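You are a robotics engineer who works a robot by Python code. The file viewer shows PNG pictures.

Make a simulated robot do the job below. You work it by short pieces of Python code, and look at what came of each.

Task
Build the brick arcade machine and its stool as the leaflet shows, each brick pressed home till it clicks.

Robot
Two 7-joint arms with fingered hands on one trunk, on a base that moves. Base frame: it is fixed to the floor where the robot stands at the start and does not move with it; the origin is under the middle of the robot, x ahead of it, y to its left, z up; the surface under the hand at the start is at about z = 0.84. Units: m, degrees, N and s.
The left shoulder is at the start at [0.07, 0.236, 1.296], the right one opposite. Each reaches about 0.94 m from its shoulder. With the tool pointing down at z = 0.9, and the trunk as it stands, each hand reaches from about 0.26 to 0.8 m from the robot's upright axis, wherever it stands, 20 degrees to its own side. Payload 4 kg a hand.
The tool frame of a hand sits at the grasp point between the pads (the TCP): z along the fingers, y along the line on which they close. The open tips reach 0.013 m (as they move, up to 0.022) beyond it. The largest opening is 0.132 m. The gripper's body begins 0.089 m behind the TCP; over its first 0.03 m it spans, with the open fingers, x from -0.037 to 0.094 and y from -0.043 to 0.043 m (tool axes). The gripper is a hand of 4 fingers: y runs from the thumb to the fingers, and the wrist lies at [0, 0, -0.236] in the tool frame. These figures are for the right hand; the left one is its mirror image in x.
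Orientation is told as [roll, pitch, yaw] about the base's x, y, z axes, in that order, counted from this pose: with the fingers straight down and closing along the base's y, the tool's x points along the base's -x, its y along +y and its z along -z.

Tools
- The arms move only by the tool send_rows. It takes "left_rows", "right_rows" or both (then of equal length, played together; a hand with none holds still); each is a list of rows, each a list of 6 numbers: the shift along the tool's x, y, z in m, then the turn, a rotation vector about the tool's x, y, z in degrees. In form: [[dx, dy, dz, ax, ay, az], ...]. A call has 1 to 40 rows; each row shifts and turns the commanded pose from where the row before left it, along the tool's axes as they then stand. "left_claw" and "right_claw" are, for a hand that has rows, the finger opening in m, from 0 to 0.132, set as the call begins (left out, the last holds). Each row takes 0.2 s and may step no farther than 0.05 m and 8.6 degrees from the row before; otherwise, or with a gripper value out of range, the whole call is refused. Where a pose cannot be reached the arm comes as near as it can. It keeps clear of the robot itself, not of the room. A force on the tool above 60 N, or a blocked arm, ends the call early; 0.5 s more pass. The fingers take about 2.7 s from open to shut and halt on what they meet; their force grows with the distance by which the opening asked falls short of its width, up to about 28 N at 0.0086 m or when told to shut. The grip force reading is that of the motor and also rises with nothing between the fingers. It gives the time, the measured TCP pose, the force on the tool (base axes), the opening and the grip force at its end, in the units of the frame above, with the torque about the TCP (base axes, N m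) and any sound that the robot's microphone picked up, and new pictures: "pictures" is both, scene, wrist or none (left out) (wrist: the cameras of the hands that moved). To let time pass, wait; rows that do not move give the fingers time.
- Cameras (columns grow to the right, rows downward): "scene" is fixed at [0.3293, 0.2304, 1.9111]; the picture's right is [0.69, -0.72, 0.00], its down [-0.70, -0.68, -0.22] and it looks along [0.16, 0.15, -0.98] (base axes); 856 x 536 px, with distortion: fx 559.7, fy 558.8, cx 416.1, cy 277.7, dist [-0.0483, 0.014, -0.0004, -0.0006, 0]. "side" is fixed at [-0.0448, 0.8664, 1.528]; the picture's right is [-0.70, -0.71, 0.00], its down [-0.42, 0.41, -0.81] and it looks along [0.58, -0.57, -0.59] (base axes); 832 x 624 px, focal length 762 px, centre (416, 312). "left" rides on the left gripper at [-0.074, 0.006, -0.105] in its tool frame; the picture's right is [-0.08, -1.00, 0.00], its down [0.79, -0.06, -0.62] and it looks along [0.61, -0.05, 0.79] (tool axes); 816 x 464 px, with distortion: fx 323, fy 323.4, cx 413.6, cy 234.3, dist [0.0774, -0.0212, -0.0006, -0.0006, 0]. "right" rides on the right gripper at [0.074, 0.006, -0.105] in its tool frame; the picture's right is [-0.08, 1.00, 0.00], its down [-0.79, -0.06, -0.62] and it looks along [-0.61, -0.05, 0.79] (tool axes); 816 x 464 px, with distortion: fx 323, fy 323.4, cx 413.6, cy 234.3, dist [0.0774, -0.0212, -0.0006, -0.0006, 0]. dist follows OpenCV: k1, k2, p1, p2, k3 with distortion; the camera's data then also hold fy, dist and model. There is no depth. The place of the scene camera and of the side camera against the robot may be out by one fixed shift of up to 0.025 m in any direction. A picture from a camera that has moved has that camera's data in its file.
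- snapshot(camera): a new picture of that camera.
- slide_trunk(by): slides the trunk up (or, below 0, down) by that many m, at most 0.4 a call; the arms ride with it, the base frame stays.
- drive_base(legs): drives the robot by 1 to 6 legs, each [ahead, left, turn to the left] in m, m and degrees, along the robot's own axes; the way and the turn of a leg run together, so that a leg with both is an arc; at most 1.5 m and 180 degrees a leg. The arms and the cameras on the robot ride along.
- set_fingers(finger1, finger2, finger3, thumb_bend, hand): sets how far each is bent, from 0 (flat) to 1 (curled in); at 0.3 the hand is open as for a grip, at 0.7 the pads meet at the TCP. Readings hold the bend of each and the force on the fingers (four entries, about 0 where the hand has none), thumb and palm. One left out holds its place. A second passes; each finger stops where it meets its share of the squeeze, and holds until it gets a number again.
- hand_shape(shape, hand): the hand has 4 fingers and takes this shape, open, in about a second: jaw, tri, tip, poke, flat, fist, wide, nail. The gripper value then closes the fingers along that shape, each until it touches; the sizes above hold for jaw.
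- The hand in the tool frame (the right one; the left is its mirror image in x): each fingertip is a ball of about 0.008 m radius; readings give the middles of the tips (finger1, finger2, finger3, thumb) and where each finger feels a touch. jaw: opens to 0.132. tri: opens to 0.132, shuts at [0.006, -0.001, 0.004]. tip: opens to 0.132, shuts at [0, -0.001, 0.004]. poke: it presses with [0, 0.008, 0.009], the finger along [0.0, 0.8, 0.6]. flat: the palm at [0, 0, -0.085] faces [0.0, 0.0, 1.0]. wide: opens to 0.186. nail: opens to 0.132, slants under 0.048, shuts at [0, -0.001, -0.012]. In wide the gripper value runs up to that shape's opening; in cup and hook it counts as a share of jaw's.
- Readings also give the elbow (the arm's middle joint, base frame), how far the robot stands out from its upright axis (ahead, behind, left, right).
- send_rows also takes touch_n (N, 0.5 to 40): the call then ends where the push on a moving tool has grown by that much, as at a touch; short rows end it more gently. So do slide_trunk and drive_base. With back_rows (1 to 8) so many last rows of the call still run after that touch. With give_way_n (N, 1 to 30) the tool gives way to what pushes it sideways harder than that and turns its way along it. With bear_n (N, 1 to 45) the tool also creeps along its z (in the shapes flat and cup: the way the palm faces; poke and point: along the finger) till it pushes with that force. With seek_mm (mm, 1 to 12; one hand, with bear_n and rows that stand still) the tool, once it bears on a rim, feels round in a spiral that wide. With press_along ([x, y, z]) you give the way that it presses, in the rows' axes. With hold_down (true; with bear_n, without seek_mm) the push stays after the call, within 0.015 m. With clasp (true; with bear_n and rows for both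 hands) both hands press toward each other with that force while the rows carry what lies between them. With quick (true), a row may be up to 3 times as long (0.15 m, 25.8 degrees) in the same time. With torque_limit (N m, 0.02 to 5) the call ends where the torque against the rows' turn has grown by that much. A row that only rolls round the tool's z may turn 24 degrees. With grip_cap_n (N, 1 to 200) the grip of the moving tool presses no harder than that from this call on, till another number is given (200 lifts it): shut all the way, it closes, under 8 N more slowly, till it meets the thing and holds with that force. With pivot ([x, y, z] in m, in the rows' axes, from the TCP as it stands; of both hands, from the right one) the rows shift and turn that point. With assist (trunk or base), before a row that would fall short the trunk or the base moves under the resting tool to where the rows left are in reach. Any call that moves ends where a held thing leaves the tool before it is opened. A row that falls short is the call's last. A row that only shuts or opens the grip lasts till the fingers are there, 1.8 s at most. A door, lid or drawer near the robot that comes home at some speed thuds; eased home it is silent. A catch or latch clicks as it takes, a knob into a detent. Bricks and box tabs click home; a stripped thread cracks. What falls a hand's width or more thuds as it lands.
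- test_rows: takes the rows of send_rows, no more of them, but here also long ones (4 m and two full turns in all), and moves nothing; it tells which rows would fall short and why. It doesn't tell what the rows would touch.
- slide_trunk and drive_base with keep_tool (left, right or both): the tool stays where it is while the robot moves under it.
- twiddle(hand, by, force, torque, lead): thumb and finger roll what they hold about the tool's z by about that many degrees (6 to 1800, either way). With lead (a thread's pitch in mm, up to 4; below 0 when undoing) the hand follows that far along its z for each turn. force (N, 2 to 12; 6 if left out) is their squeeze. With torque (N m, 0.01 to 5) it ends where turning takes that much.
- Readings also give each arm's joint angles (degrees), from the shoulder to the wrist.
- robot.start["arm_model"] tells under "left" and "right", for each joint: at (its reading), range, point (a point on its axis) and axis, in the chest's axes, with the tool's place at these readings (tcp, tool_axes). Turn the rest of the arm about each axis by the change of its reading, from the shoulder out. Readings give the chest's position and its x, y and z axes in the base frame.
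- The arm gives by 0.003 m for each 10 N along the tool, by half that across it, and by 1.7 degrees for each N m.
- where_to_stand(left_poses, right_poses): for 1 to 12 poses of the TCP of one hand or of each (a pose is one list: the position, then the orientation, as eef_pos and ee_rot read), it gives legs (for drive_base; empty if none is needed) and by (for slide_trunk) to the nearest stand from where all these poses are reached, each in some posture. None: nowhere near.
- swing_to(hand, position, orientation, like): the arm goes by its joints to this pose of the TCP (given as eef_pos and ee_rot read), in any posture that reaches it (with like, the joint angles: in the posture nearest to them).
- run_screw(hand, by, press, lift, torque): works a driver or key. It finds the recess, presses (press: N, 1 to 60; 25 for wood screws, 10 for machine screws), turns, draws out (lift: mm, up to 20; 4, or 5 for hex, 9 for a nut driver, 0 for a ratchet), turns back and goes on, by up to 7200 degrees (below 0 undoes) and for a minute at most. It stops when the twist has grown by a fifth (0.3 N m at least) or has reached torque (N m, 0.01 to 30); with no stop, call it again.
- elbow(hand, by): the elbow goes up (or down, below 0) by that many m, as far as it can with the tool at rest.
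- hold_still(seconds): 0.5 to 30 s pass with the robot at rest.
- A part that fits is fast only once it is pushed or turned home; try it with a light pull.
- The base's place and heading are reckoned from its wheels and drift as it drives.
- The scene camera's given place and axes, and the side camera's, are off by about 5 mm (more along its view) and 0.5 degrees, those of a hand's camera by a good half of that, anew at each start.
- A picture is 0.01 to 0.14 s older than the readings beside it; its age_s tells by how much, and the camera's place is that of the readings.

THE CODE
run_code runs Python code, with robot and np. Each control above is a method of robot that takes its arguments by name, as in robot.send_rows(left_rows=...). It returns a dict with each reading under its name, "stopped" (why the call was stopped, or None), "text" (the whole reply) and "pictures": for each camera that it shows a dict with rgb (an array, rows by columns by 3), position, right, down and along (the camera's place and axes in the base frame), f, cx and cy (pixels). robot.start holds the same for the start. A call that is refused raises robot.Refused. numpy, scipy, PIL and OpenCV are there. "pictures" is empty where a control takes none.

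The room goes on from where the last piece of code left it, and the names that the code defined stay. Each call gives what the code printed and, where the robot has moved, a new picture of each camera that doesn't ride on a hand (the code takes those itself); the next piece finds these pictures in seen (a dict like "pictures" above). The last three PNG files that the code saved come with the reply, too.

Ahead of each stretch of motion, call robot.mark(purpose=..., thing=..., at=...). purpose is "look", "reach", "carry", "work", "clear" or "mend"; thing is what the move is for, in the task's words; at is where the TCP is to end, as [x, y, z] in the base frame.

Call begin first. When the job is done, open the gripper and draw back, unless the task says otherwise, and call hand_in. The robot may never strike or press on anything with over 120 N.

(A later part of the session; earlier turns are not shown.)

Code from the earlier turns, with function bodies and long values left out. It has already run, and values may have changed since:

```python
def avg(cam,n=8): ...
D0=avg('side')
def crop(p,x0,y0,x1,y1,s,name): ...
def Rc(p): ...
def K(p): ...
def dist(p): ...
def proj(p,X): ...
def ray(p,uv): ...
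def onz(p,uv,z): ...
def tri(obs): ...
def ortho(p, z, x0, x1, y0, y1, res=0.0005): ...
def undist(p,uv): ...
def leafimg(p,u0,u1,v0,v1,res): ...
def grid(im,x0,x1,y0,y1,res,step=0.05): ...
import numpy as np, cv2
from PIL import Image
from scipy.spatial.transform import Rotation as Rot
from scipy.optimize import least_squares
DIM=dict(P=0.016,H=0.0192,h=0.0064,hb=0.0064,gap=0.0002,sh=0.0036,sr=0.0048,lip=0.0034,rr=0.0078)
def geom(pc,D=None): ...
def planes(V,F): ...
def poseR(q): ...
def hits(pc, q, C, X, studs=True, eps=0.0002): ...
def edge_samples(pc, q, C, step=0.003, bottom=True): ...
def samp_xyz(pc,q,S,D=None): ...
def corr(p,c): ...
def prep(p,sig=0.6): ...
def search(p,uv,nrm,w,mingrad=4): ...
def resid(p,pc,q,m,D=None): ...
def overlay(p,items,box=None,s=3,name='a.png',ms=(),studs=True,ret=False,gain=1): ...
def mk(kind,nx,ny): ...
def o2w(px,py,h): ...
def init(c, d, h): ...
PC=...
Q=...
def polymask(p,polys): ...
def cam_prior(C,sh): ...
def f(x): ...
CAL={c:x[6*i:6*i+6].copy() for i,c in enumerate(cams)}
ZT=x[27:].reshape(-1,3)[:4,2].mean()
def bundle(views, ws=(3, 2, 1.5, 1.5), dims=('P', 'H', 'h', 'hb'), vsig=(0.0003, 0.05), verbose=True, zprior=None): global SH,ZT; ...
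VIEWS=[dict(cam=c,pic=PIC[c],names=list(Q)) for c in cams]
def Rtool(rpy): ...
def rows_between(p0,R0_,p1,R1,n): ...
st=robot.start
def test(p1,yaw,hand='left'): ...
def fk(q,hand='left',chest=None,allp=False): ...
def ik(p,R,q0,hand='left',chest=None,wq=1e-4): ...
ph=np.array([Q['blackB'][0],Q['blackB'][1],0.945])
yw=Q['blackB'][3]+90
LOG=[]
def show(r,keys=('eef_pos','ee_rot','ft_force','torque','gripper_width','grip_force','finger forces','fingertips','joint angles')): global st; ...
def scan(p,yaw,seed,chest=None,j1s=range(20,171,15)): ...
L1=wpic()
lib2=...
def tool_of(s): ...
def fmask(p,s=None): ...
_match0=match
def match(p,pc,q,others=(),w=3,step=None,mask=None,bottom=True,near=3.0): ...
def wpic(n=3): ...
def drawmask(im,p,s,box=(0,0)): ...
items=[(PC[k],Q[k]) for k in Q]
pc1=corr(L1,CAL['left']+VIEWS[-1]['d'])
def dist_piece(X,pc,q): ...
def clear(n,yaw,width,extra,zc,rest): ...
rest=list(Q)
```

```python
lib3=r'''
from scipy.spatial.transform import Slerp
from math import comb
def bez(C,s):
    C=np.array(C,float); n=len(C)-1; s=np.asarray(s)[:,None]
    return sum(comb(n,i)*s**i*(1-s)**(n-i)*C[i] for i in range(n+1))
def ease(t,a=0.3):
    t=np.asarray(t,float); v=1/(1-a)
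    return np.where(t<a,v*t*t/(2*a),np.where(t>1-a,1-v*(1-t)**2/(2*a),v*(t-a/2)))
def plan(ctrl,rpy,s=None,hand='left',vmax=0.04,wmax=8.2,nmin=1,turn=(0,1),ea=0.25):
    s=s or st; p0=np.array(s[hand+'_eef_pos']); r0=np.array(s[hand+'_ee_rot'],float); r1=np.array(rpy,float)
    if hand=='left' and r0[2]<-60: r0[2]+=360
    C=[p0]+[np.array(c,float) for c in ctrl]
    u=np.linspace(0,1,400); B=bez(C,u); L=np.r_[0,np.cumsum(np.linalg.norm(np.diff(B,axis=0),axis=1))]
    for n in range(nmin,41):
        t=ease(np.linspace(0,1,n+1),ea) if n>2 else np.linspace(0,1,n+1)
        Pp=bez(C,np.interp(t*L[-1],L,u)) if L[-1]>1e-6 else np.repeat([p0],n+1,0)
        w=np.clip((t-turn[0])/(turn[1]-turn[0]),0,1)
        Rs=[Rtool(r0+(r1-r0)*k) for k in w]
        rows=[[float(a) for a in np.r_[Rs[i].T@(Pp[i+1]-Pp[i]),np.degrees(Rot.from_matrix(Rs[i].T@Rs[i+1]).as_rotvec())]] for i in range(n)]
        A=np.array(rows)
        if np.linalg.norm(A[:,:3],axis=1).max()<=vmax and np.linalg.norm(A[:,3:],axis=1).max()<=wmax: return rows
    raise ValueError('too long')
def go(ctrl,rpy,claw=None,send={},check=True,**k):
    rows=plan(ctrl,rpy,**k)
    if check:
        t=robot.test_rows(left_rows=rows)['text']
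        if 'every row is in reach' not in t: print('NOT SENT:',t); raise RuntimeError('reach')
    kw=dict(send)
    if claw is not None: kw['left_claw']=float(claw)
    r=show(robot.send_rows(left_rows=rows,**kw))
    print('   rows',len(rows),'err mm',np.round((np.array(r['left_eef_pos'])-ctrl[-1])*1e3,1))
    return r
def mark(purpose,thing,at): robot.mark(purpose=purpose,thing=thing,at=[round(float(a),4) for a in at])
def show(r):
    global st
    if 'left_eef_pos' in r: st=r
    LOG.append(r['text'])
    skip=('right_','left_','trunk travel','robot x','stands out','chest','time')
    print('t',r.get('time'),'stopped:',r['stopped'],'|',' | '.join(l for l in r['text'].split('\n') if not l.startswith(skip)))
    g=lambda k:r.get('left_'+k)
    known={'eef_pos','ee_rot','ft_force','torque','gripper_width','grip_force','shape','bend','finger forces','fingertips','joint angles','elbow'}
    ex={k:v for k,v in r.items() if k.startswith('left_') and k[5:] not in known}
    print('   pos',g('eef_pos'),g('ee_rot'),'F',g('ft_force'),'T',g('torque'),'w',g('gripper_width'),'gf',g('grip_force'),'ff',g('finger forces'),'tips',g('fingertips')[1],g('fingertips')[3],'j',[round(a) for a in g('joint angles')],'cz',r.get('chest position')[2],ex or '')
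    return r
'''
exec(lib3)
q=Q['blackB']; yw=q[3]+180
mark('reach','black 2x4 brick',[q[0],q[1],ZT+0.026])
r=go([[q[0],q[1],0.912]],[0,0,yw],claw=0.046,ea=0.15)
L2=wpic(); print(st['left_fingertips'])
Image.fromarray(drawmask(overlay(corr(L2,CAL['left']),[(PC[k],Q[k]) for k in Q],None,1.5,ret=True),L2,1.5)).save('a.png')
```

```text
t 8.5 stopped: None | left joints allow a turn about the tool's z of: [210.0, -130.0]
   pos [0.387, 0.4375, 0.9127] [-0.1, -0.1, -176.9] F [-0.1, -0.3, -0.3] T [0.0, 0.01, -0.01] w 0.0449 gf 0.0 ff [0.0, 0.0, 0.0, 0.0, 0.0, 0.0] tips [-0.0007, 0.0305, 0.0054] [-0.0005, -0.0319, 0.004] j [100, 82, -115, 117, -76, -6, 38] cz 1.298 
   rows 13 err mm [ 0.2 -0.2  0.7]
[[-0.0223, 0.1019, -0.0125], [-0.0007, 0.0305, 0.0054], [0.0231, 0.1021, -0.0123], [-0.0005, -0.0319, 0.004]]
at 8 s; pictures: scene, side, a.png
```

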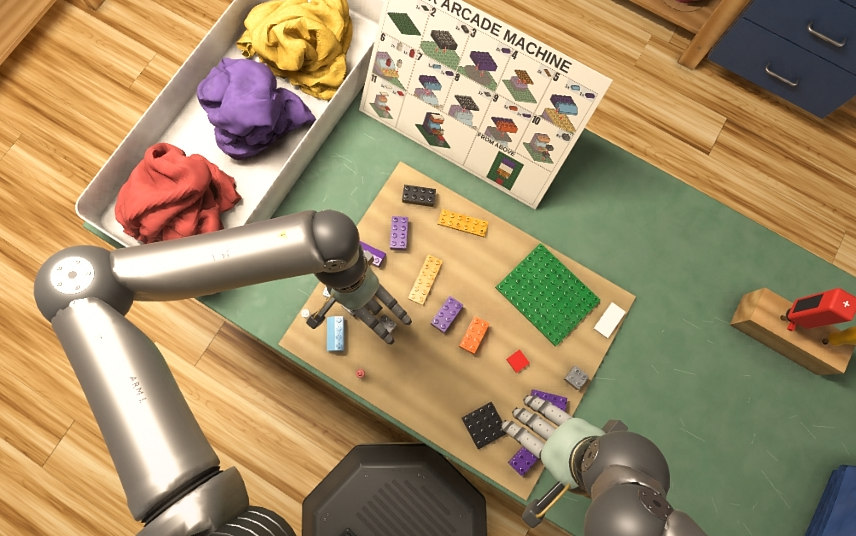

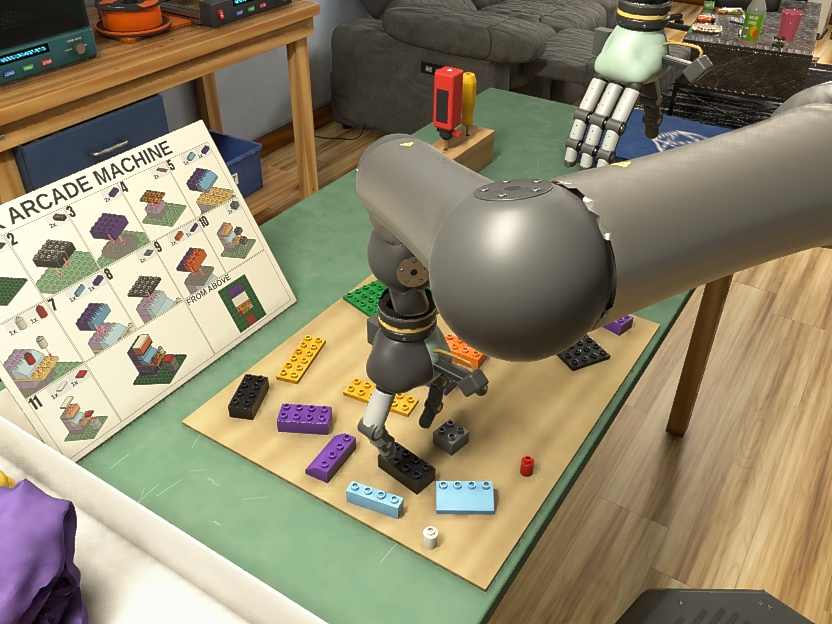

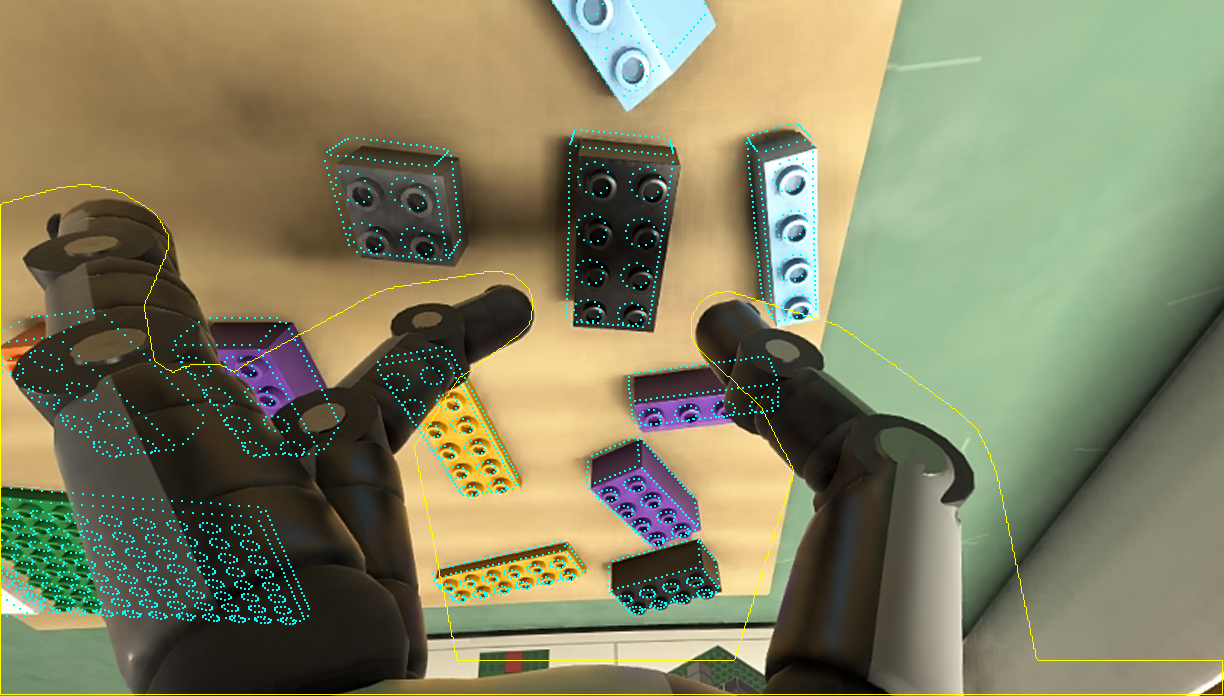

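```python
lib4=r'''
def rob(r,s=0.4): return np.sign(r)*np.sqrt(np.log1p((r/s)**2))*0.5
def fit_view(pic,items,ws=(7,4,2,1.5),d0=None,sig=(0.003,0.4),occ=(),cam='left'):
    d=np.zeros(6) if d0 is None else np.array(d0,float); prep(pic)
    for w in ws:
        p=corr(pic,CAL[cam]+d); M=[]
        for i,(pc,q) in enumerate(items):
            oth=[it for j,it in enumerate(items) if j!=i and np.linalg.norm(np.array(it[1][:3])-q[:3])<0.15]+list(occ)
            m=match(p,pc,q,oth,w)
            if m: M.append((pc,q,m))
        def f(d):
            p=corr(pic,CAL[cam]+d)
            return np.r_[rob(np.concatenate([resid(p,*a) for a in M]),max(0.4,w/4)),d[:3]/sig[0],d[3:]/sig[1]]
        d=least_squares(f,d,x_scale=[1e-3]*3+[0.3]*3,max_nfev=15).x
    p=corr(pic,CAL[cam]+d); r=np.concatenate([resid(p,*a) for a in M])
    return d,len(r),np.median(abs(r))
'''
exec(lib4)
d,n_,med=fit_view(L2,[(PC[k],Q[k]) for k in Q]); print(d,n_,med)
VIEWS.append(dict(cam='left',pic=L2,names=[n for n in Q if n not in('wtile','base','orange','purB')],wf=1.5,d=d))
M=bundle(VIEWS,dims=('H','h','gap'),vsig=(0.0003,0.08),ws=(1.5,1.5))
overlay(corr(L2,CAL['left']+VIEWS[-1]['d']),[(PC[k],Q[k]) for k in Q],(200,0,620,300),3,'a.png')
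print(Q['blackB'])
```

```text
[-0.0024 -0.0026 -0.0023  0.1469 -0.0102  0.0935] 841 0.09959667780596733
scene mm [-7.03 12.09  2.49] deg [ 0.03 -0.4  -0.14] +- [3.3 3.2 1.9] [0.17 0.17 0.12]
side mm [ 7.28  8.07 -7.26] deg [-0.08 -0.34  0.28] +- [1.5 1.5 1.4] [0.05 0.1  0.08]
left mm [ 2.31 -1.94 -3.48] deg [0.02 0.01 0.48] +- [0.3 0.9 1.2] [0.05 0.09 0.1 ]
right mm [ 2.71 -2.12  0.05] deg [0.12 0.04 0.12] +- [0.8 1.2 1.3] [0.11 0.11 0.11]
ZT 0.8463 +- 0.0015 SH [-0.0118 -0.0009 -0.004 ] {'H': np.float64(18.62), 'h': np.float64(5.94), 'gap': np.float64(0.52)}
scene 668 med 0.14 d [0. 0. 0.] [0. 0. 0.]
side 1112 med 0.12 d [0. 0. 0.] [0. 0. 0.]
left 237 med 0.2 d [-0.33  0.15  0.01] [0.06 0.09 0.06]
right 587 med 0.12 d [ 0.06 -0.05  0.  ] [0.02 0.01 0.02]
left 1258 med 0.1 d [0.56 0.04 0.3 ] [-0.07 -0.08 -0.04]
left 819 med 0.09 d [-0.18 -0.24 -0.38] [ 0.02 -0.01  0.06]
[np.float64(0.3871556396788797), np.float64(0.4397569439002254), np.float64(0.84631474242097), np.float64(2.82078345514518)]
at 8 s; pictures: a.png
```

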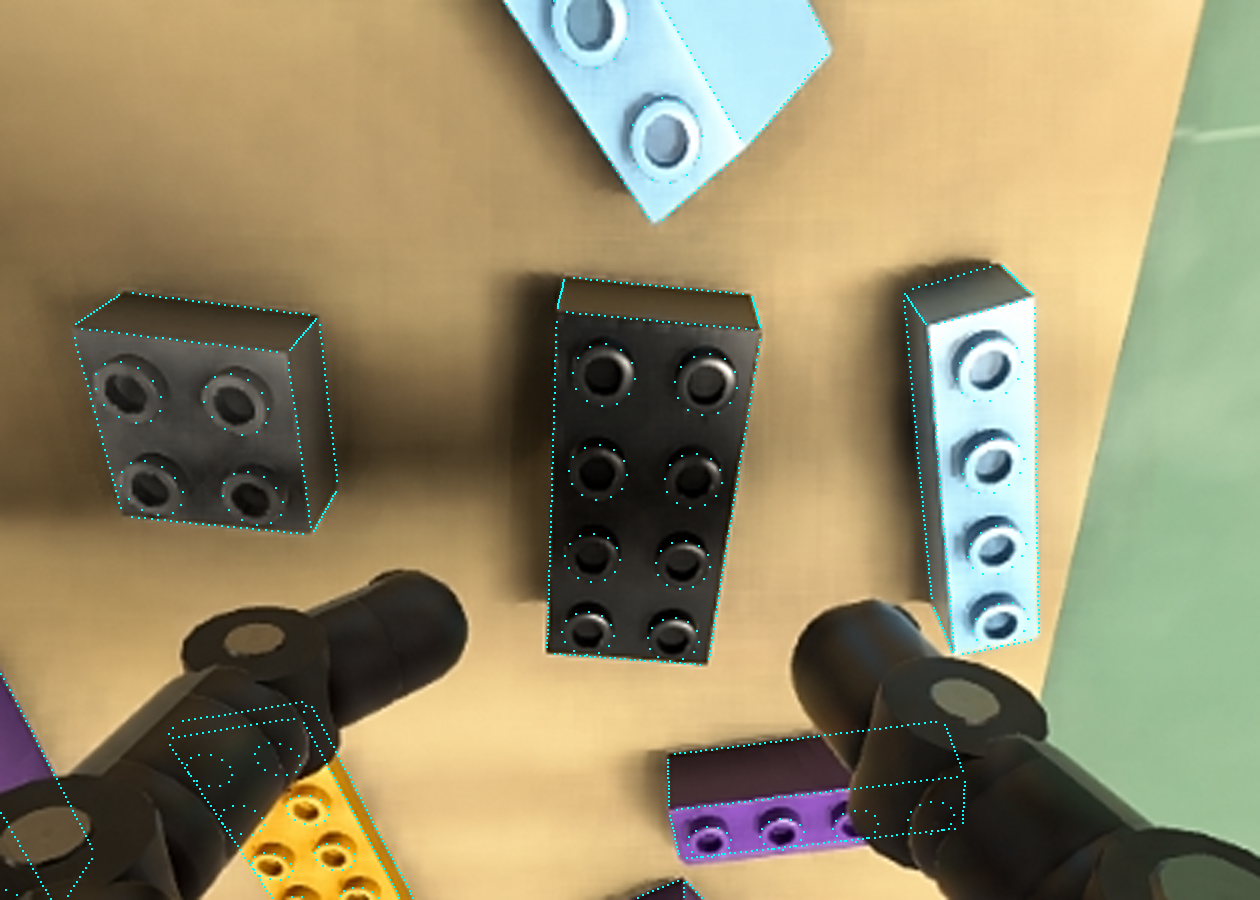

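```python
def intool(p,uv,x):
    T,R=tool_of(p['st']); pc=corr(p,CAL['left']); C=(pc['position']-T)@R; d=ray(pc,uv)@R
    return C+d*((x-C[0])/d[:,0])[:,None]
print('finger joints',intool(L2,[(285,212.7),(215,278)],-0.010))
print('finger disc rim',intool(L2,[(261,214),(309,212),(287,202)],-0.010))
print('thumb joints',intool(L2,[(521,234),(606,301)],-0.012))
print('thumb disc rim',intool(L2,[(493,230),(549,240),(518,219.5)],-0.012))
print('tips',intool(L2,[(336,209),(355.5,209),(336,190),(488,221),(464,221),(490,200)],0))
print('open: finger',intool(L1,[(199.5,215)],-0.010),'thumb',intool(L1,[(611,240),(618,306)],-0.012))
for n in ('blue','greyA','blackB'):
    T,R=tool_of(st); V=geom(PC[n])[0]@poseR(Q[n]).T+Q[n][:3]; print(n,((V-T)@R)[[2,3,6,7],:2].round(4).tolist())
```

```text
finger joints [[-0.01    0.0425 -0.0133]
 [-0.01    0.0504 -0.0449]]
finger disc rim [[-0.01    0.0498 -0.0151]
 [-0.01    0.0348 -0.0119]
 [-0.01    0.0438 -0.0067]]
thumb joints [[-0.012  -0.0386 -0.0189]
 [-0.012  -0.0544 -0.0466]]
thumb disc rim [[-0.012  -0.0293 -0.0176]
 [-0.012  -0.0474 -0.0211]
 [-0.012  -0.0397 -0.0102]]
tips [[ 0.      0.0295  0.0057]
 [ 0.      0.0217  0.0068]
 [ 0.      0.0324  0.0207]
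 [ 0.     -0.0342  0.0048]
 [ 0.     -0.0239  0.0036]
 [ 0.     -0.0381  0.0219]]
open: finger [[-0.01    0.0703 -0.018 ]] thumb [[-0.012  -0.0689 -0.0178]
 [-0.012  -0.0564 -0.0478]]
blue [[0.026, -0.0649], [0.0208, -0.0794], [-0.0337, -0.0433], [-0.0389, -0.0579]]
greyA [[0.0102, 0.0555], [-0.0213, 0.055], [0.0097, 0.0869], [-0.0218, 0.0864]]
blackB [[-0.0313, -0.0181], [-0.0315, 0.0134], [0.0322, -0.0177], [0.032, 0.0137]]
at 8 s; pictures: none, as the robot has not moved
```

```python
q=Q['blackB']; yw=q[3]+180
r=go([[q[0],q[1],ZT+0.019]],[0,0,yw],vmax=0.016,nmin=4)
Lg0=wpic(2)
r=show(robot.send_rows(left_rows=[[0]*6],left_claw=0.0))
Lg1=wpic(2)
a=overlay(corr(Lg0,CAL['left']),[(PC[k],Q[k]) for k in Q],(230,60,600,330),2,ret=True,gain=1.5)
b=overlay(corr(Lg1,CAL['left']),[(PC[k],Q[k]) for k in Q],(230,60,600,330),2,ret=True,gain=1.5)
Image.fromarray(np.hstack([a,b])).save('a.png')
```

```text
t 9.5 stopped: None | left joints allow a turn about the tool's z of: [210.0, -130.0]
   pos [0.3886, 0.4393, 0.8631] [-0.1, -0.2, -177.1] F [0.1, -0.1, 0.0] T [-0.02, 0.0, -0.03] w 0.0449 gf 0.1 ff [0.1, 0.0, 0.0, 0.0, 0.2, 0.0] tips [-0.0007, 0.0305, 0.0054] [-0.0005, -0.0319, 0.004] j [98, 79, -122, 113, -67, -8, 35] cz 1.297 
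   rows 4 err mm [ 1.4 -0.5 -2.2]
t 10.8 stopped: None | left joints allow a turn about the tool's z of: [210.0, -130.0]
   pos [0.388, 0.4386, 0.8675] [-0.1, 0.0, -177.2] F [-0.4, -0.2, 8.5] T [0.01, 0.02, 0.03] w 0.0194 gf 3.8 ff [0.0, 0.0, 0.0, 0.0, 0.0, 0.0] tips [-0.0001, 0.0204, 0.0056] [-0.0001, -0.0224, 0.0042] j [98, 79, -122, 113, -67, -8, 35] cz 1.2972 {'left_mean force': [-0.29, 0.29, 1.56]}
at 11 s; pictures: scene, side, a.png
```

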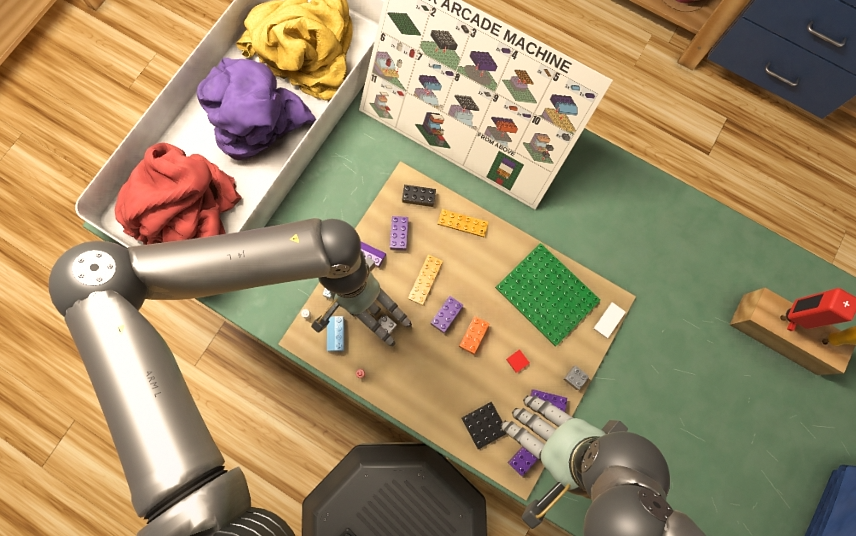

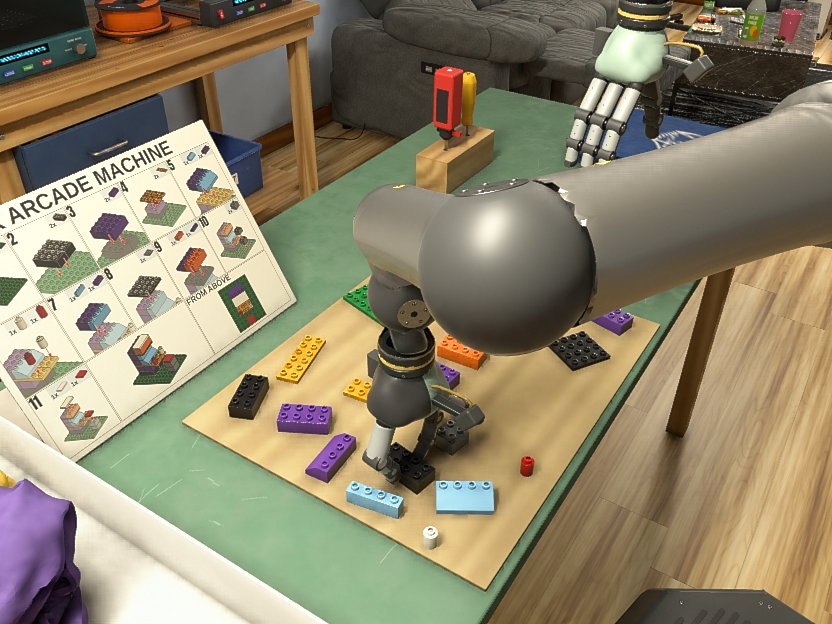

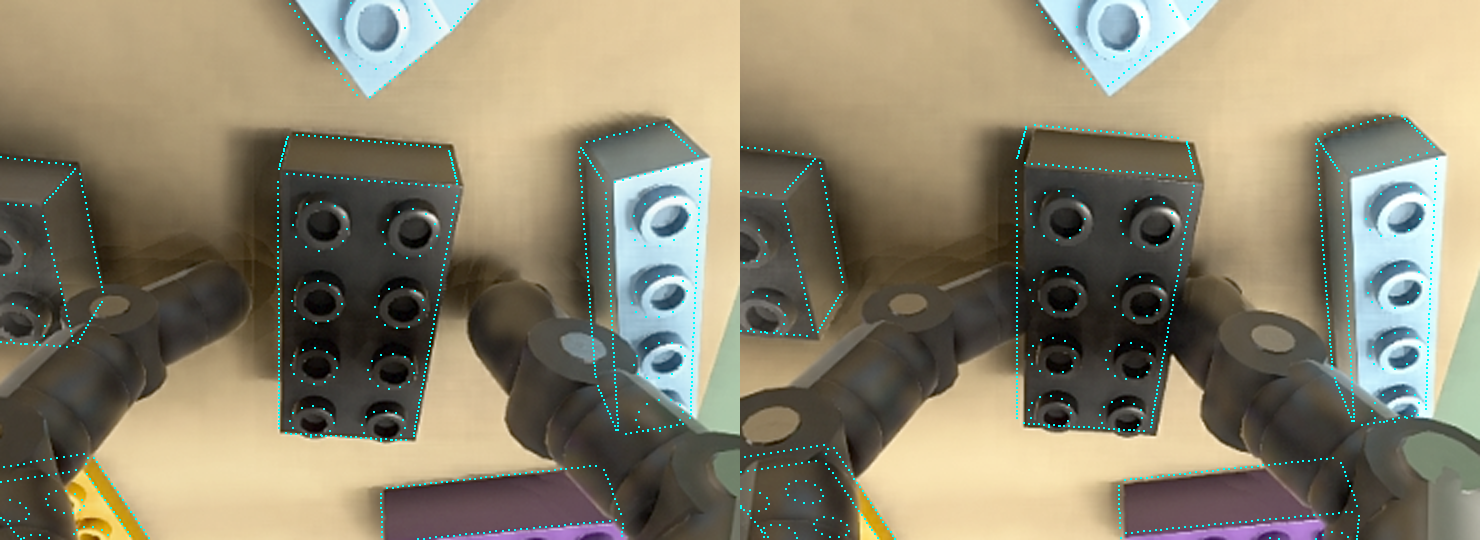

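```python
print(st['text'])
r=show(robot.hold_still(seconds=0.5)); print(r['text'])
Lg2=wpic(3)
im=Lg2['rgb']; crop((255*(im/255.)**0.55).astype(np.uint8),270,100,570,330,5,'a.png')
```

```text
time: 10.8
left_eef_pos: [0.388, 0.4386, 0.8675]
left_ee_rot: [-0.1, 0.0, -177.2]
left_ft_force: [-0.4, -0.2, 8.5]
left_mean force: [-0.29, 0.29, 1.56]
left_torque: [0.01, 0.02, 0.03]
left_gripper_width: 0.0194
left_grip_force: 3.8
left_shape: tip
left_bend: [0.02, 0.62, 0.02, 0.64]
left_finger forces: [0.0, 0.0, 0.0, 0.0, 0.0, 0.0]
left_fingertips: [[-0.0223, 0.1019, -0.0125], [-0.0001, 0.0204, 0.0056], [0.0231, 0.1021, -0.0123], [-0.0001, -0.0224, 0.0042]]
left_joint angles: [97.8, 78.9, -121.8, 113.3, -67.1, -8.1, 35.3]
left_elbow: [0.1629, 0.5696, 1.2929]
right_eef_pos: [0.4084, 0.0404, 1.1311]
right_ee_rot: [-0.1, 0.2, 0.1]
right_ft_force: [-0.6, -0.3, -0.3]
right_mean force: [0.17, -0.06, -0.02]
right_torque: [0.01, 0.03, 0.01]
right_gripper_width: 0.1319
right_grip_force: 0.1
right_shape: jaw
right_bend: [0.3, 0.3, 0.3, 0.3]
right_finger forces: [0.0, 0.0, 0.0, 0.1, 0.0, 0.0]
right_fingertips: [[0.0235, 0.0743, 0.0049], [0.0002, 0.0741, 0.0047], [-0.0231, 0.0737, 0.0056], [0.0002, -0.0751, 0.0041]]
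right_joint angles: [130.7, 5.8, -106.8, 109.7, -64.0, 33.9, 105.7]
right_elbow: [0.3391, -0.2411, 1.517]
left joints allow a turn about the tool's z of: [210.0, -130.0]
trunk travel left (down, up): [-0.775, 0.165]
robot x, y, heading: [0.0007, 0.0011, -0.2]
stands out: [0.459, 0.288, 0.647, 0.31]
chest position: [0.0026, 0.0029, 1.2972]
chest axes: [[1.0, 0.0001, -0.0023], [-0.0001, 1.0, -0.0015], [0.0023, 0.0015, 1.0]]
t 11.3 stopped: None | 
   pos [0.3865, 0.4392, 0.8644] [0.0, -0.1, -177.2] F [0.5, 0.2, 0.1] T [0.0, 0.0, -0.02] w 0.0188 gf 28.4 ff [0.0, 24.4, 0.1, 0.0, 24.5, 0.1] tips [0.0005, 0.0165, 0.0054] [-0.0002, -0.0195, 0.0033] j [98, 79, -122, 113, -67, -8, 35] cz 1.2971 {'left_mean force': [-0.11, -0.25, 4.25], 'left_touch': [None, [0.0007, 0.0149, 0.0045], None, [0.0007, -0.016, 0.0028]]}
time: 11.3
left_eef_pos: [0.3865, 0.4392, 0.8644]
left_ee_rot: [0.0, -0.1, -177.2]
left_ft_force: [0.5, 0.2, 0.1]
left_mean force: [-0.11, -0.25, 4.25]
left_torque: [0.0, 0.0, -0.02]
left_gripper_width: 0.0188
left_grip_force: 28.4
left_shape: tip
left_bend: [0.07, 0.65, 0.07, 0.64]
left_finger forces: [0.0, 24.4, 0.1, 0.0, 24.5, 0.1]
left_fingertips: [[-0.0229, 0.0973, -0.0078], [0.0005, 0.0165, 0.0054], [0.0228, 0.0969, -0.0072], [-0.0002, -0.0195, 0.0033]]
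left_touch: [-, [0.0007, 0.0149, 0.0045], -, [0.0007, -0.016, 0.0028]]
left_joint angles: [97.7, 78.9, -121.9, 113.2, -67.0, -8.1, 35.2]
left_elbow: [0.167, 0.571, 1.2942]
right_eef_pos: [0.4088, 0.0407, 1.1309]
right_ee_rot: [-0.2, 0.2, 0.1]
right_ft_force: [0.5, -0.4, -0.1]
right_mean force: [0.06, 0.32, 0.6]
right_torque: [0.01, 0.01, -0.01]
right_gripper_width: 0.1319
right_grip_force: 0.0
right_shape: jaw
right_bend: [0.3, 0.3, 0.3, 0.3]
right_finger forces: [0.0, 0.0, 0.0, 0.0, 0.0, 0.0]
right_fingertips: [[0.0235, 0.0743, 0.0049], [0.0002, 0.0741, 0.0047], [-0.0231, 0.0737, 0.0056], [0.0002, -0.0751, 0.0041]]
right_joint angles: [130.7, 5.8, -106.7, 109.7, -64.0, 34.0, 105.7]
right_elbow: [0.3391, -0.2411, 1.517]
trunk travel left (down, up): [-0.775, 0.165]
robot x, y, heading: [0.0007, 0.0011, -0.2]
stands out: [0.459, 0.288, 0.647, 0.31]
chest position: [0.0031, 0.0033, 1.2971]
chest axes: [[1.0, 0.0, -0.0027], [0.0, 1.0, -0.0018], [0.0027, 0.0018, 1.0]]
at 11 s; pictures: scene, side, a.png
```

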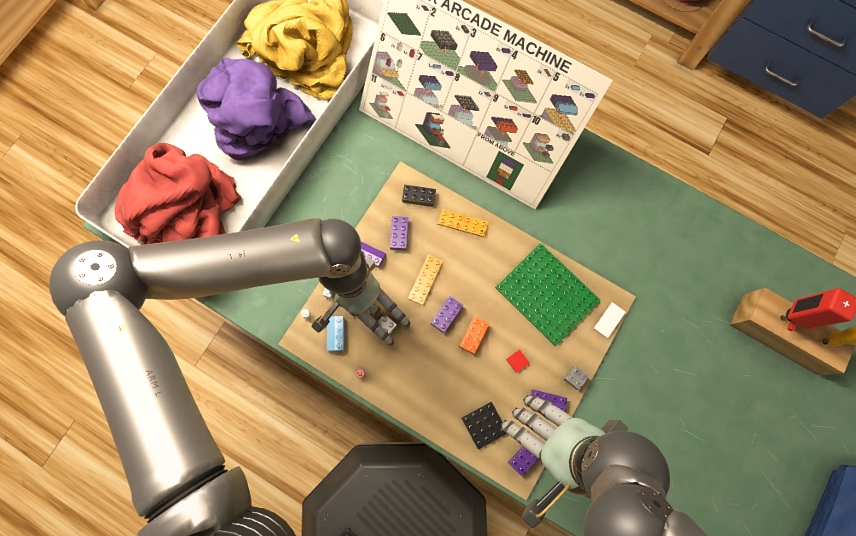

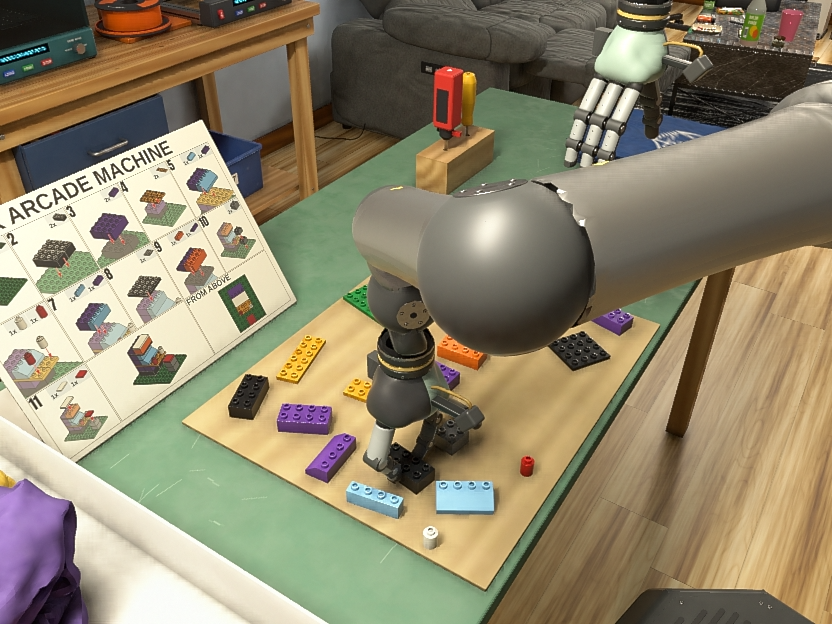

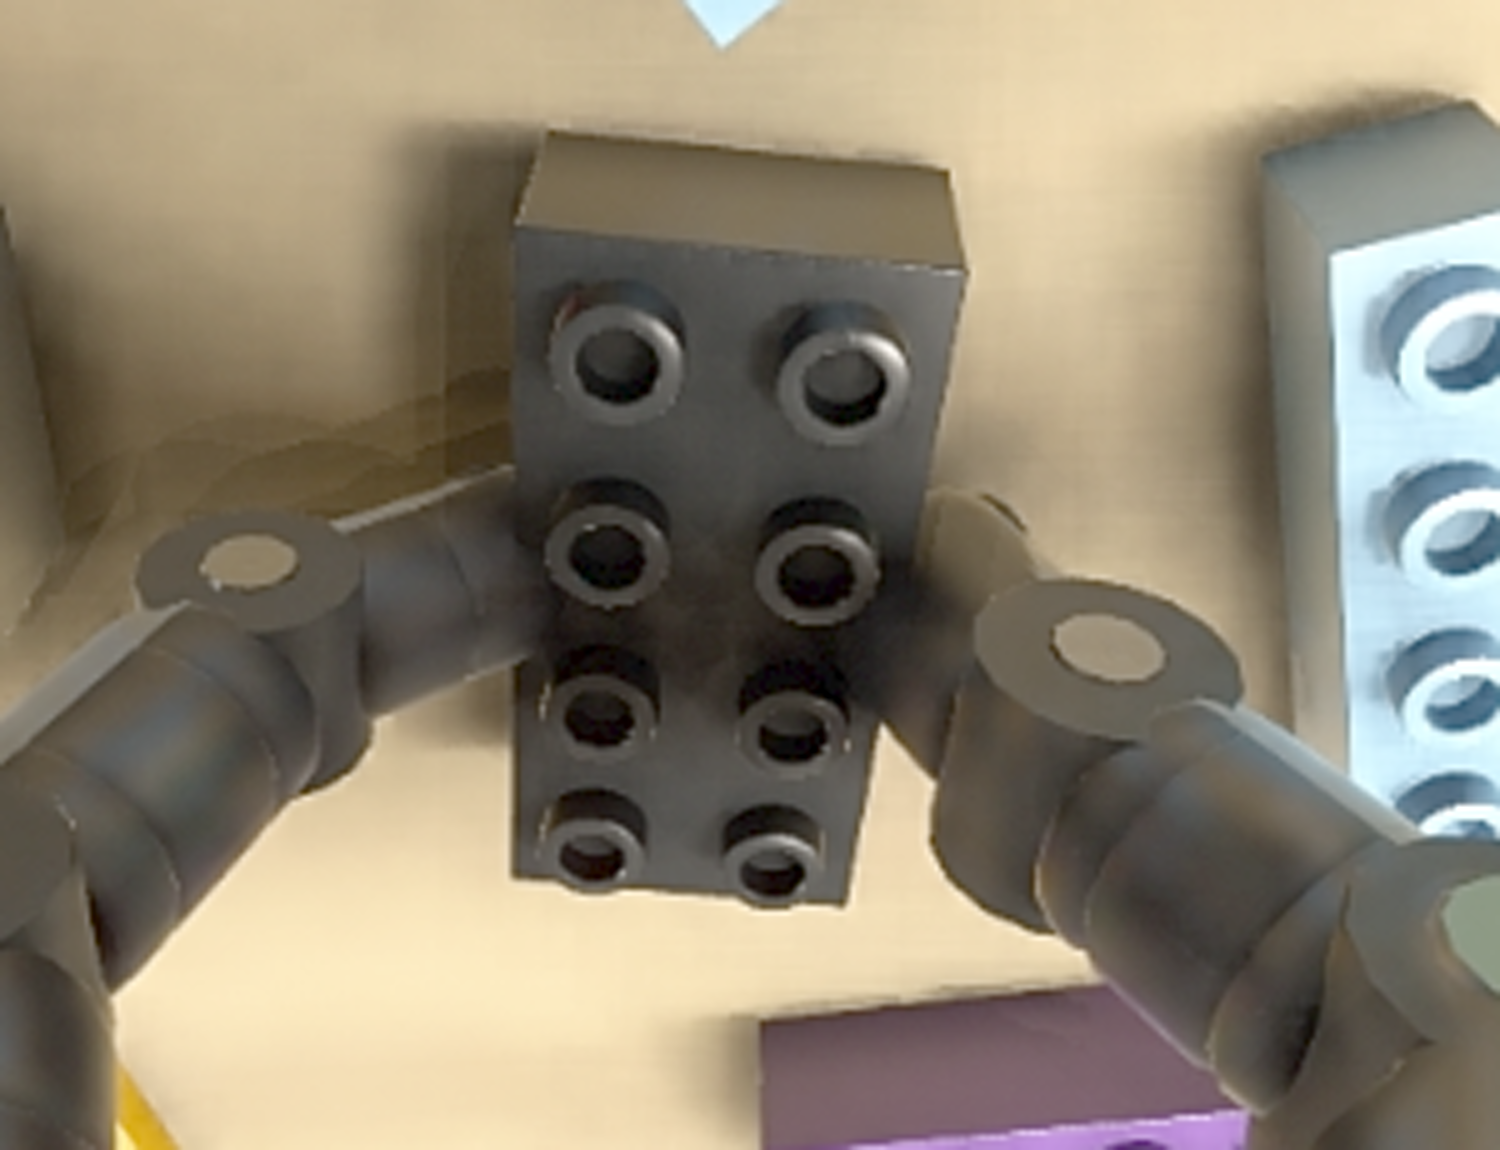

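```python
lib5=r'''
P_=0.016; HB=0.0192; HP=0.0064
# column, row of the middle, height over the baseplate's top, turn against the baseplate
TG={'blackB':(2.5,2.5,0,0),'blackA':(4.5,2.5,0,0),'purB':(3.5,1.5,HB,90),'purA':(3.5,3.5,HB,90),
'yelA':(2.5,3.5,2*HB,0),'yelB':(4.5,3.5,2*HB,0),'purC':(3.5,1.5,2*HB+HP,90),'bslope':(3.5,3.5,2*HB+HP,-90),
'red':(2,6,2*HB+HP,0),'white':(5,6,2*HB+HP,0),'purD':(3.5,1.5,3*HB+HP,90),'blue':(3.5,3,3*HB+HP,90),'bplate':(3.5,2.5,4*HB+HP,0),
'pslope':(3.5,1.5,4*HB+2*HP,90),'orange':(3.5,3.5,4*HB+2*HP,90),'greyA':(3.5,8.5,0,0),'greyB':(3.5,8.5,HB,0),'wtile':(3.5,3.5,5*HB+2*HP,90),'rtile':(3.5,8.5,2*HB,0)}
HBASE=0.0064
def target(n,qb=None):
    qb=Q['base'] if qb is None else qb
    c,r,z,a=TG[n]; X=poseR(qb)@np.array([(4.5-r)*P_,(3.5-c)*P_,HBASE+z])+np.array(qb[:3])
    return [X[0],X[1],X[2],qb[3]+a]+list(qb[4:])
PLACED=[]; TAKEN=[]
def q_from(t,R):
    z=R[:,2]; ax=np.cross([0,0,1],z); an=np.arcsin(min(1,np.linalg.norm(ax))); rv=ax/(np.linalg.norm(ax)+1e-12)*an
    R2=Rot.from_rotvec(-rv).as_matrix()@R
    return [t[0],t[1],t[2],np.degrees(np.arctan2(R2[1,0],R2[0,0])),np.degrees(rv[0]),np.degrees(rv[1])]
def to_tool(q,s):
    T,R=tool_of(s); return R.T@(np.array(q[:3])-T),R.T@poseR(q)
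def from_tool(g,s):
    T,R=tool_of(s); return q_from(T+R@g[0],R@g[1])
def fit_piece(p,pc,q0,ws=(5,3,1.5,1.5),sig=(0.004,0.004,0.004,5,5,5),occ=(),extra=lambda q:[]):
    # one piece (with pieces fixed to it), six degrees of freedom, p a corrected picture
    q0=np.array(list(q0)+[0,0][:6-len(q0)],float); q=q0.copy(); sig=np.array(sig,float)
    for w in ws:
        its=[(pc,list(q))]+extra(list(q)); M=[]
        for i,(a,b) in enumerate(its):
            m=match(p,a,b,[it for j,it in enumerate(its) if j!=i]+list(occ),w)
            if m: M.append((i,m))
        def f(q):
            its=[(pc,list(q))]+extra(list(q))
            return np.r_[rob(np.concatenate([resid(p,*its[i],m) for i,m in M]),max(0.4,w/4)),(q-q0)/sig]
        s=least_squares(f,q,x_scale=[1e-3]*3+[1]*3,max_nfev=20); q=s.x
    its=[(pc,list(q))]+extra(list(q)); r=np.concatenate([resid(p,*its[i],m) for i,m in M])
    sd=np.sqrt(np.diag(np.linalg.inv(s.jac.T@s.jac)))
    return list(q),dict(n=len(r),med=round(float(np.median(abs(r))),2),inl=round(float(np.mean(abs(r)<0.6)),2),sd=np.r_[sd[:3]*1e3,sd[3:]].round(2)),[m for i,m in M]
def fq(q): return '(%.4f %.4f %.4f | %s)'%(q[0],q[1],q[2],' '.join('%.2f'%a for a in q[3:]))
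'''
exec(lib5)
prep(Lg2); pg=corr(Lg2,CAL['left'])
qq,info,ms=fit_piece(pg,PC['blackB'],Q['blackB']); print(fq(qq),fq(Q['blackB']),info)
G=to_tool(qq,st); print(G)
TAKEN.append('blackB')
t=target('blackB'); print(fq(t))
p0=np.array(st['left_eef_pos']); yw=t[3]+180
p1=np.array(t[:3])-Rtool([0,0,yw])@G[0]
mark('carry','black 2x4 brick',p1)
p1=p1+[0,0,0.02]
r=go([p0+[0,0,0.10],p1+[0,0,0.07],p1],[0,0,yw],turn=(0.1,0.95),vmax=0.035)
L3=wpic(); p=corr(L3,CAL['left'])
Image.fromarray(drawmask(overlay(p,[(PC['base'],Q['base']),(PC['blackB'],from_tool(G,st))],None,2,ret=True),L3,2)).save('a.png')
```

```text
(0.3879 0.4404 0.8474 | 2.73 1.50 -0.02) (0.3872 0.4398 0.8463 | 2.82) {'n': 129, 'med': 0.08, 'inl': 0.98, 'sd': array([0.17, 0.16, 0.23, 0.13, 0.58, 0.25])}
(array([ 0.0015, -0.0011,  0.017 ]), array([[ 1.    ,  0.0011, -0.0034],
       [ 0.0012, -0.9997,  0.0261],
       [-0.0034, -0.0261, -0.9997]]))
(0.6620 0.1488 0.8527 | -91.71)
t 15.5 stopped: None | left joints allow a turn about the tool's z of: [140.0, -230.0]
   pos [0.6629, 0.1521, 0.8917] [-0.3, 0.1, 88.3] F [-0.3, -0.6, 0.0] T [0.03, 0.04, -0.04] w 0.0189 gf 27.8 ff [0.1, 27.9, 0.1, 0.1, 27.8, 0.1] tips [0.0005, 0.0165, 0.0054] [-0.0002, -0.0195, 0.0033] j [96, 11, -125, 58, -63, 22, -41] cz 1.2929 {'left_touch': [None, [-0.0007, 0.0161, 0.0049], None, [0.0001, -0.016, 0.003]]}
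   rows 19 err mm [2.  1.8 2. ]
at 15 s; pictures: scene, side, a.png
```

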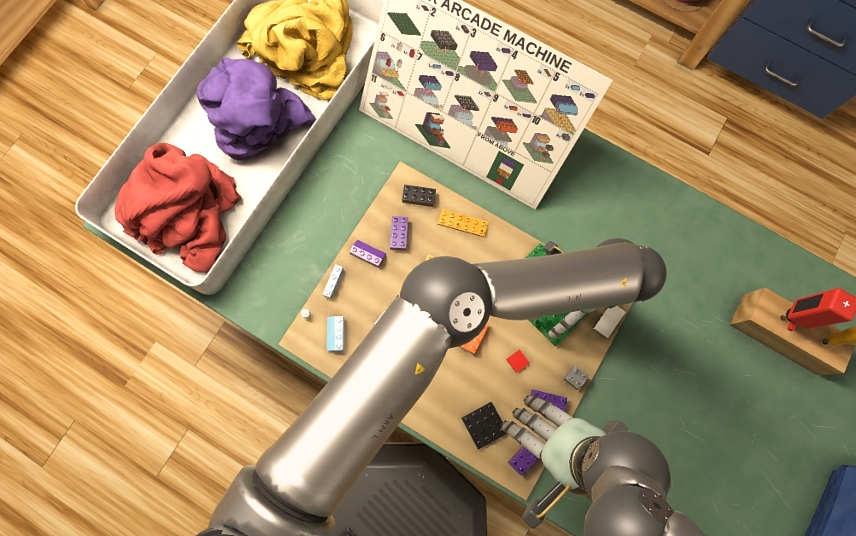

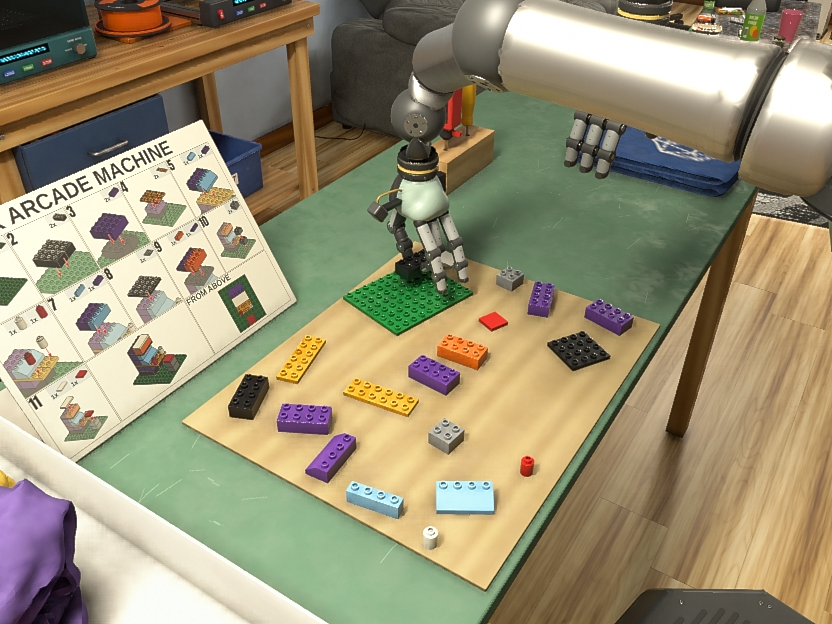

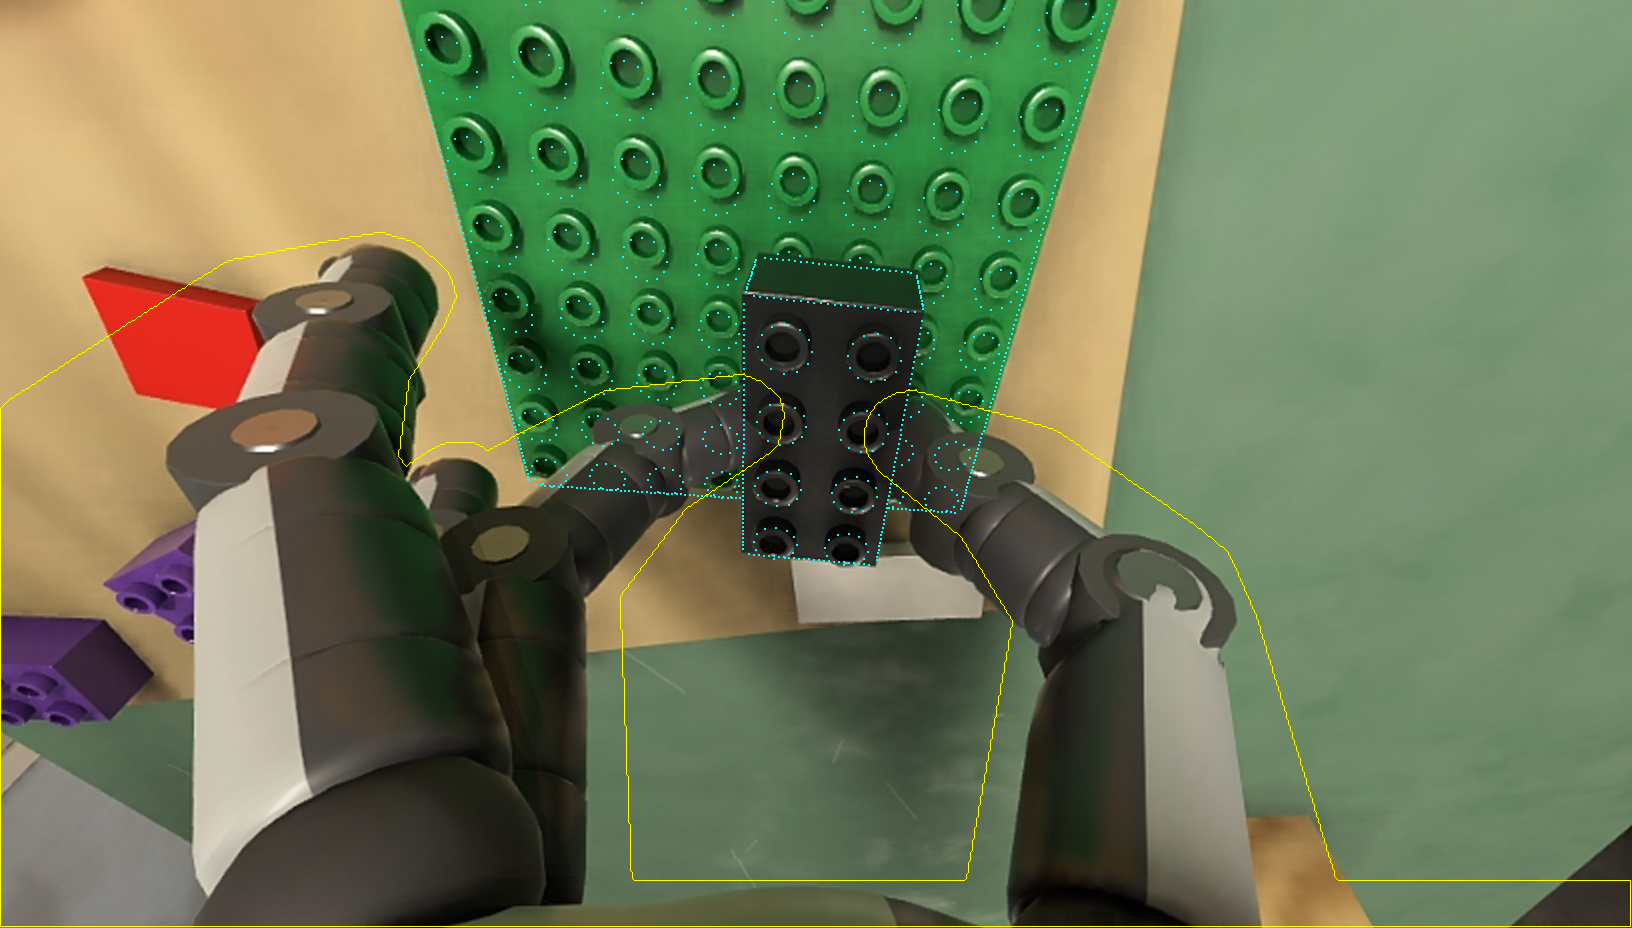

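```python
D1=avg('side',4); prep(D1); pd=corr(D1,CAL['side'])
for n in ('greyA','blue','bslope','yelB','purB','orange','red','pslope'):
    qq,info,_=fit_piece(pd,PC[n],Q[n],ws=(6,4,2,1.5),sig=(0.01,0.01,1e-5,10,0.01,0.01)); print(n,np.round((np.array(qq[:2])-Q[n][:2])*1e3,1),round(qq[3]-Q[n][3],1),info['inl'])
a=overlay(corr(D0,CAL['side']),[(PC[k],Q[k]) for k in Q],(380,380,520,520),5,ret=True); b=overlay(pd,[(PC[k],Q[k]) for k in Q],(380,380,520,520),5,ret=True)
Image.fromarray(np.hstack([a,b])).save('a.png')
for nm,L in (('Lg0',Lg0),('Lg1',Lg1),('Lg2',Lg2)):
    prep(L); L2m=dict(L); 
    print(nm,[ (n,fq(fit_piece(corr(L2m,CAL['left']),PC[n],Q[n],sig=(0.01,0.01,1e-5,10,0.01,0.01))[0])) for n in ('greyA','blue','bslope')])
print([(n,fq(Q[n])) for n in ('greyA','blue','bslope')])
crop(L3,190,0,570,200,4,'b.png')
```

```text
greyA [4.9 2.7] 4.0 0.92
blue [-0.  0.] -0.1 1.0
bslope [ 3.3 -3.8] 0.1 0.89
yelB [-0.2 -0.1] -0.0 0.89
purB [ 0. -0.] 0.1 0.99
orange [-0.1 -0.1] -0.2 0.93
red [-0.2  0.2] -2.9 0.95
pslope [0.4 0. ] 0.3 0.72
Lg0 [('greyA', '(0.3844 0.3665 0.8463 | -88.04 0.00 0.00)'), ('blue', '(0.3766 0.4998 0.8463 | -157.12 -0.00 -0.00)'), ('bslope', '(0.3085 0.4250 0.8463 | -134.73 0.00 -0.00)')]
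Lg1 [('greyA', '(0.3859 0.3671 0.8463 | -87.92 -0.00 0.00)'), ('blue', '(0.3778 0.5005 0.8463 | -157.08 -0.00 -0.00)'), ('bslope', '(0.3098 0.4257 0.8463 | -134.58 0.00 -0.00)')]
Lg2 [('greyA', '(0.3860 0.3656 0.8463 | -87.91 0.00 0.00)'), ('blue', '(0.3782 0.4984 0.8463 | -157.22 -0.00 -0.00)'), ('bslope', '(0.3102 0.4238 0.8463 | -134.76 0.00 -0.00)')]
[('greyA', '(0.3849 0.3664 0.8463 | -87.82)'), ('blue', '(0.3772 0.4985 0.8463 | -157.08)'), ('bslope', '(0.3092 0.4242 0.8463 | -134.90)')]
at 15 s; pictures: a.png, b.png
```

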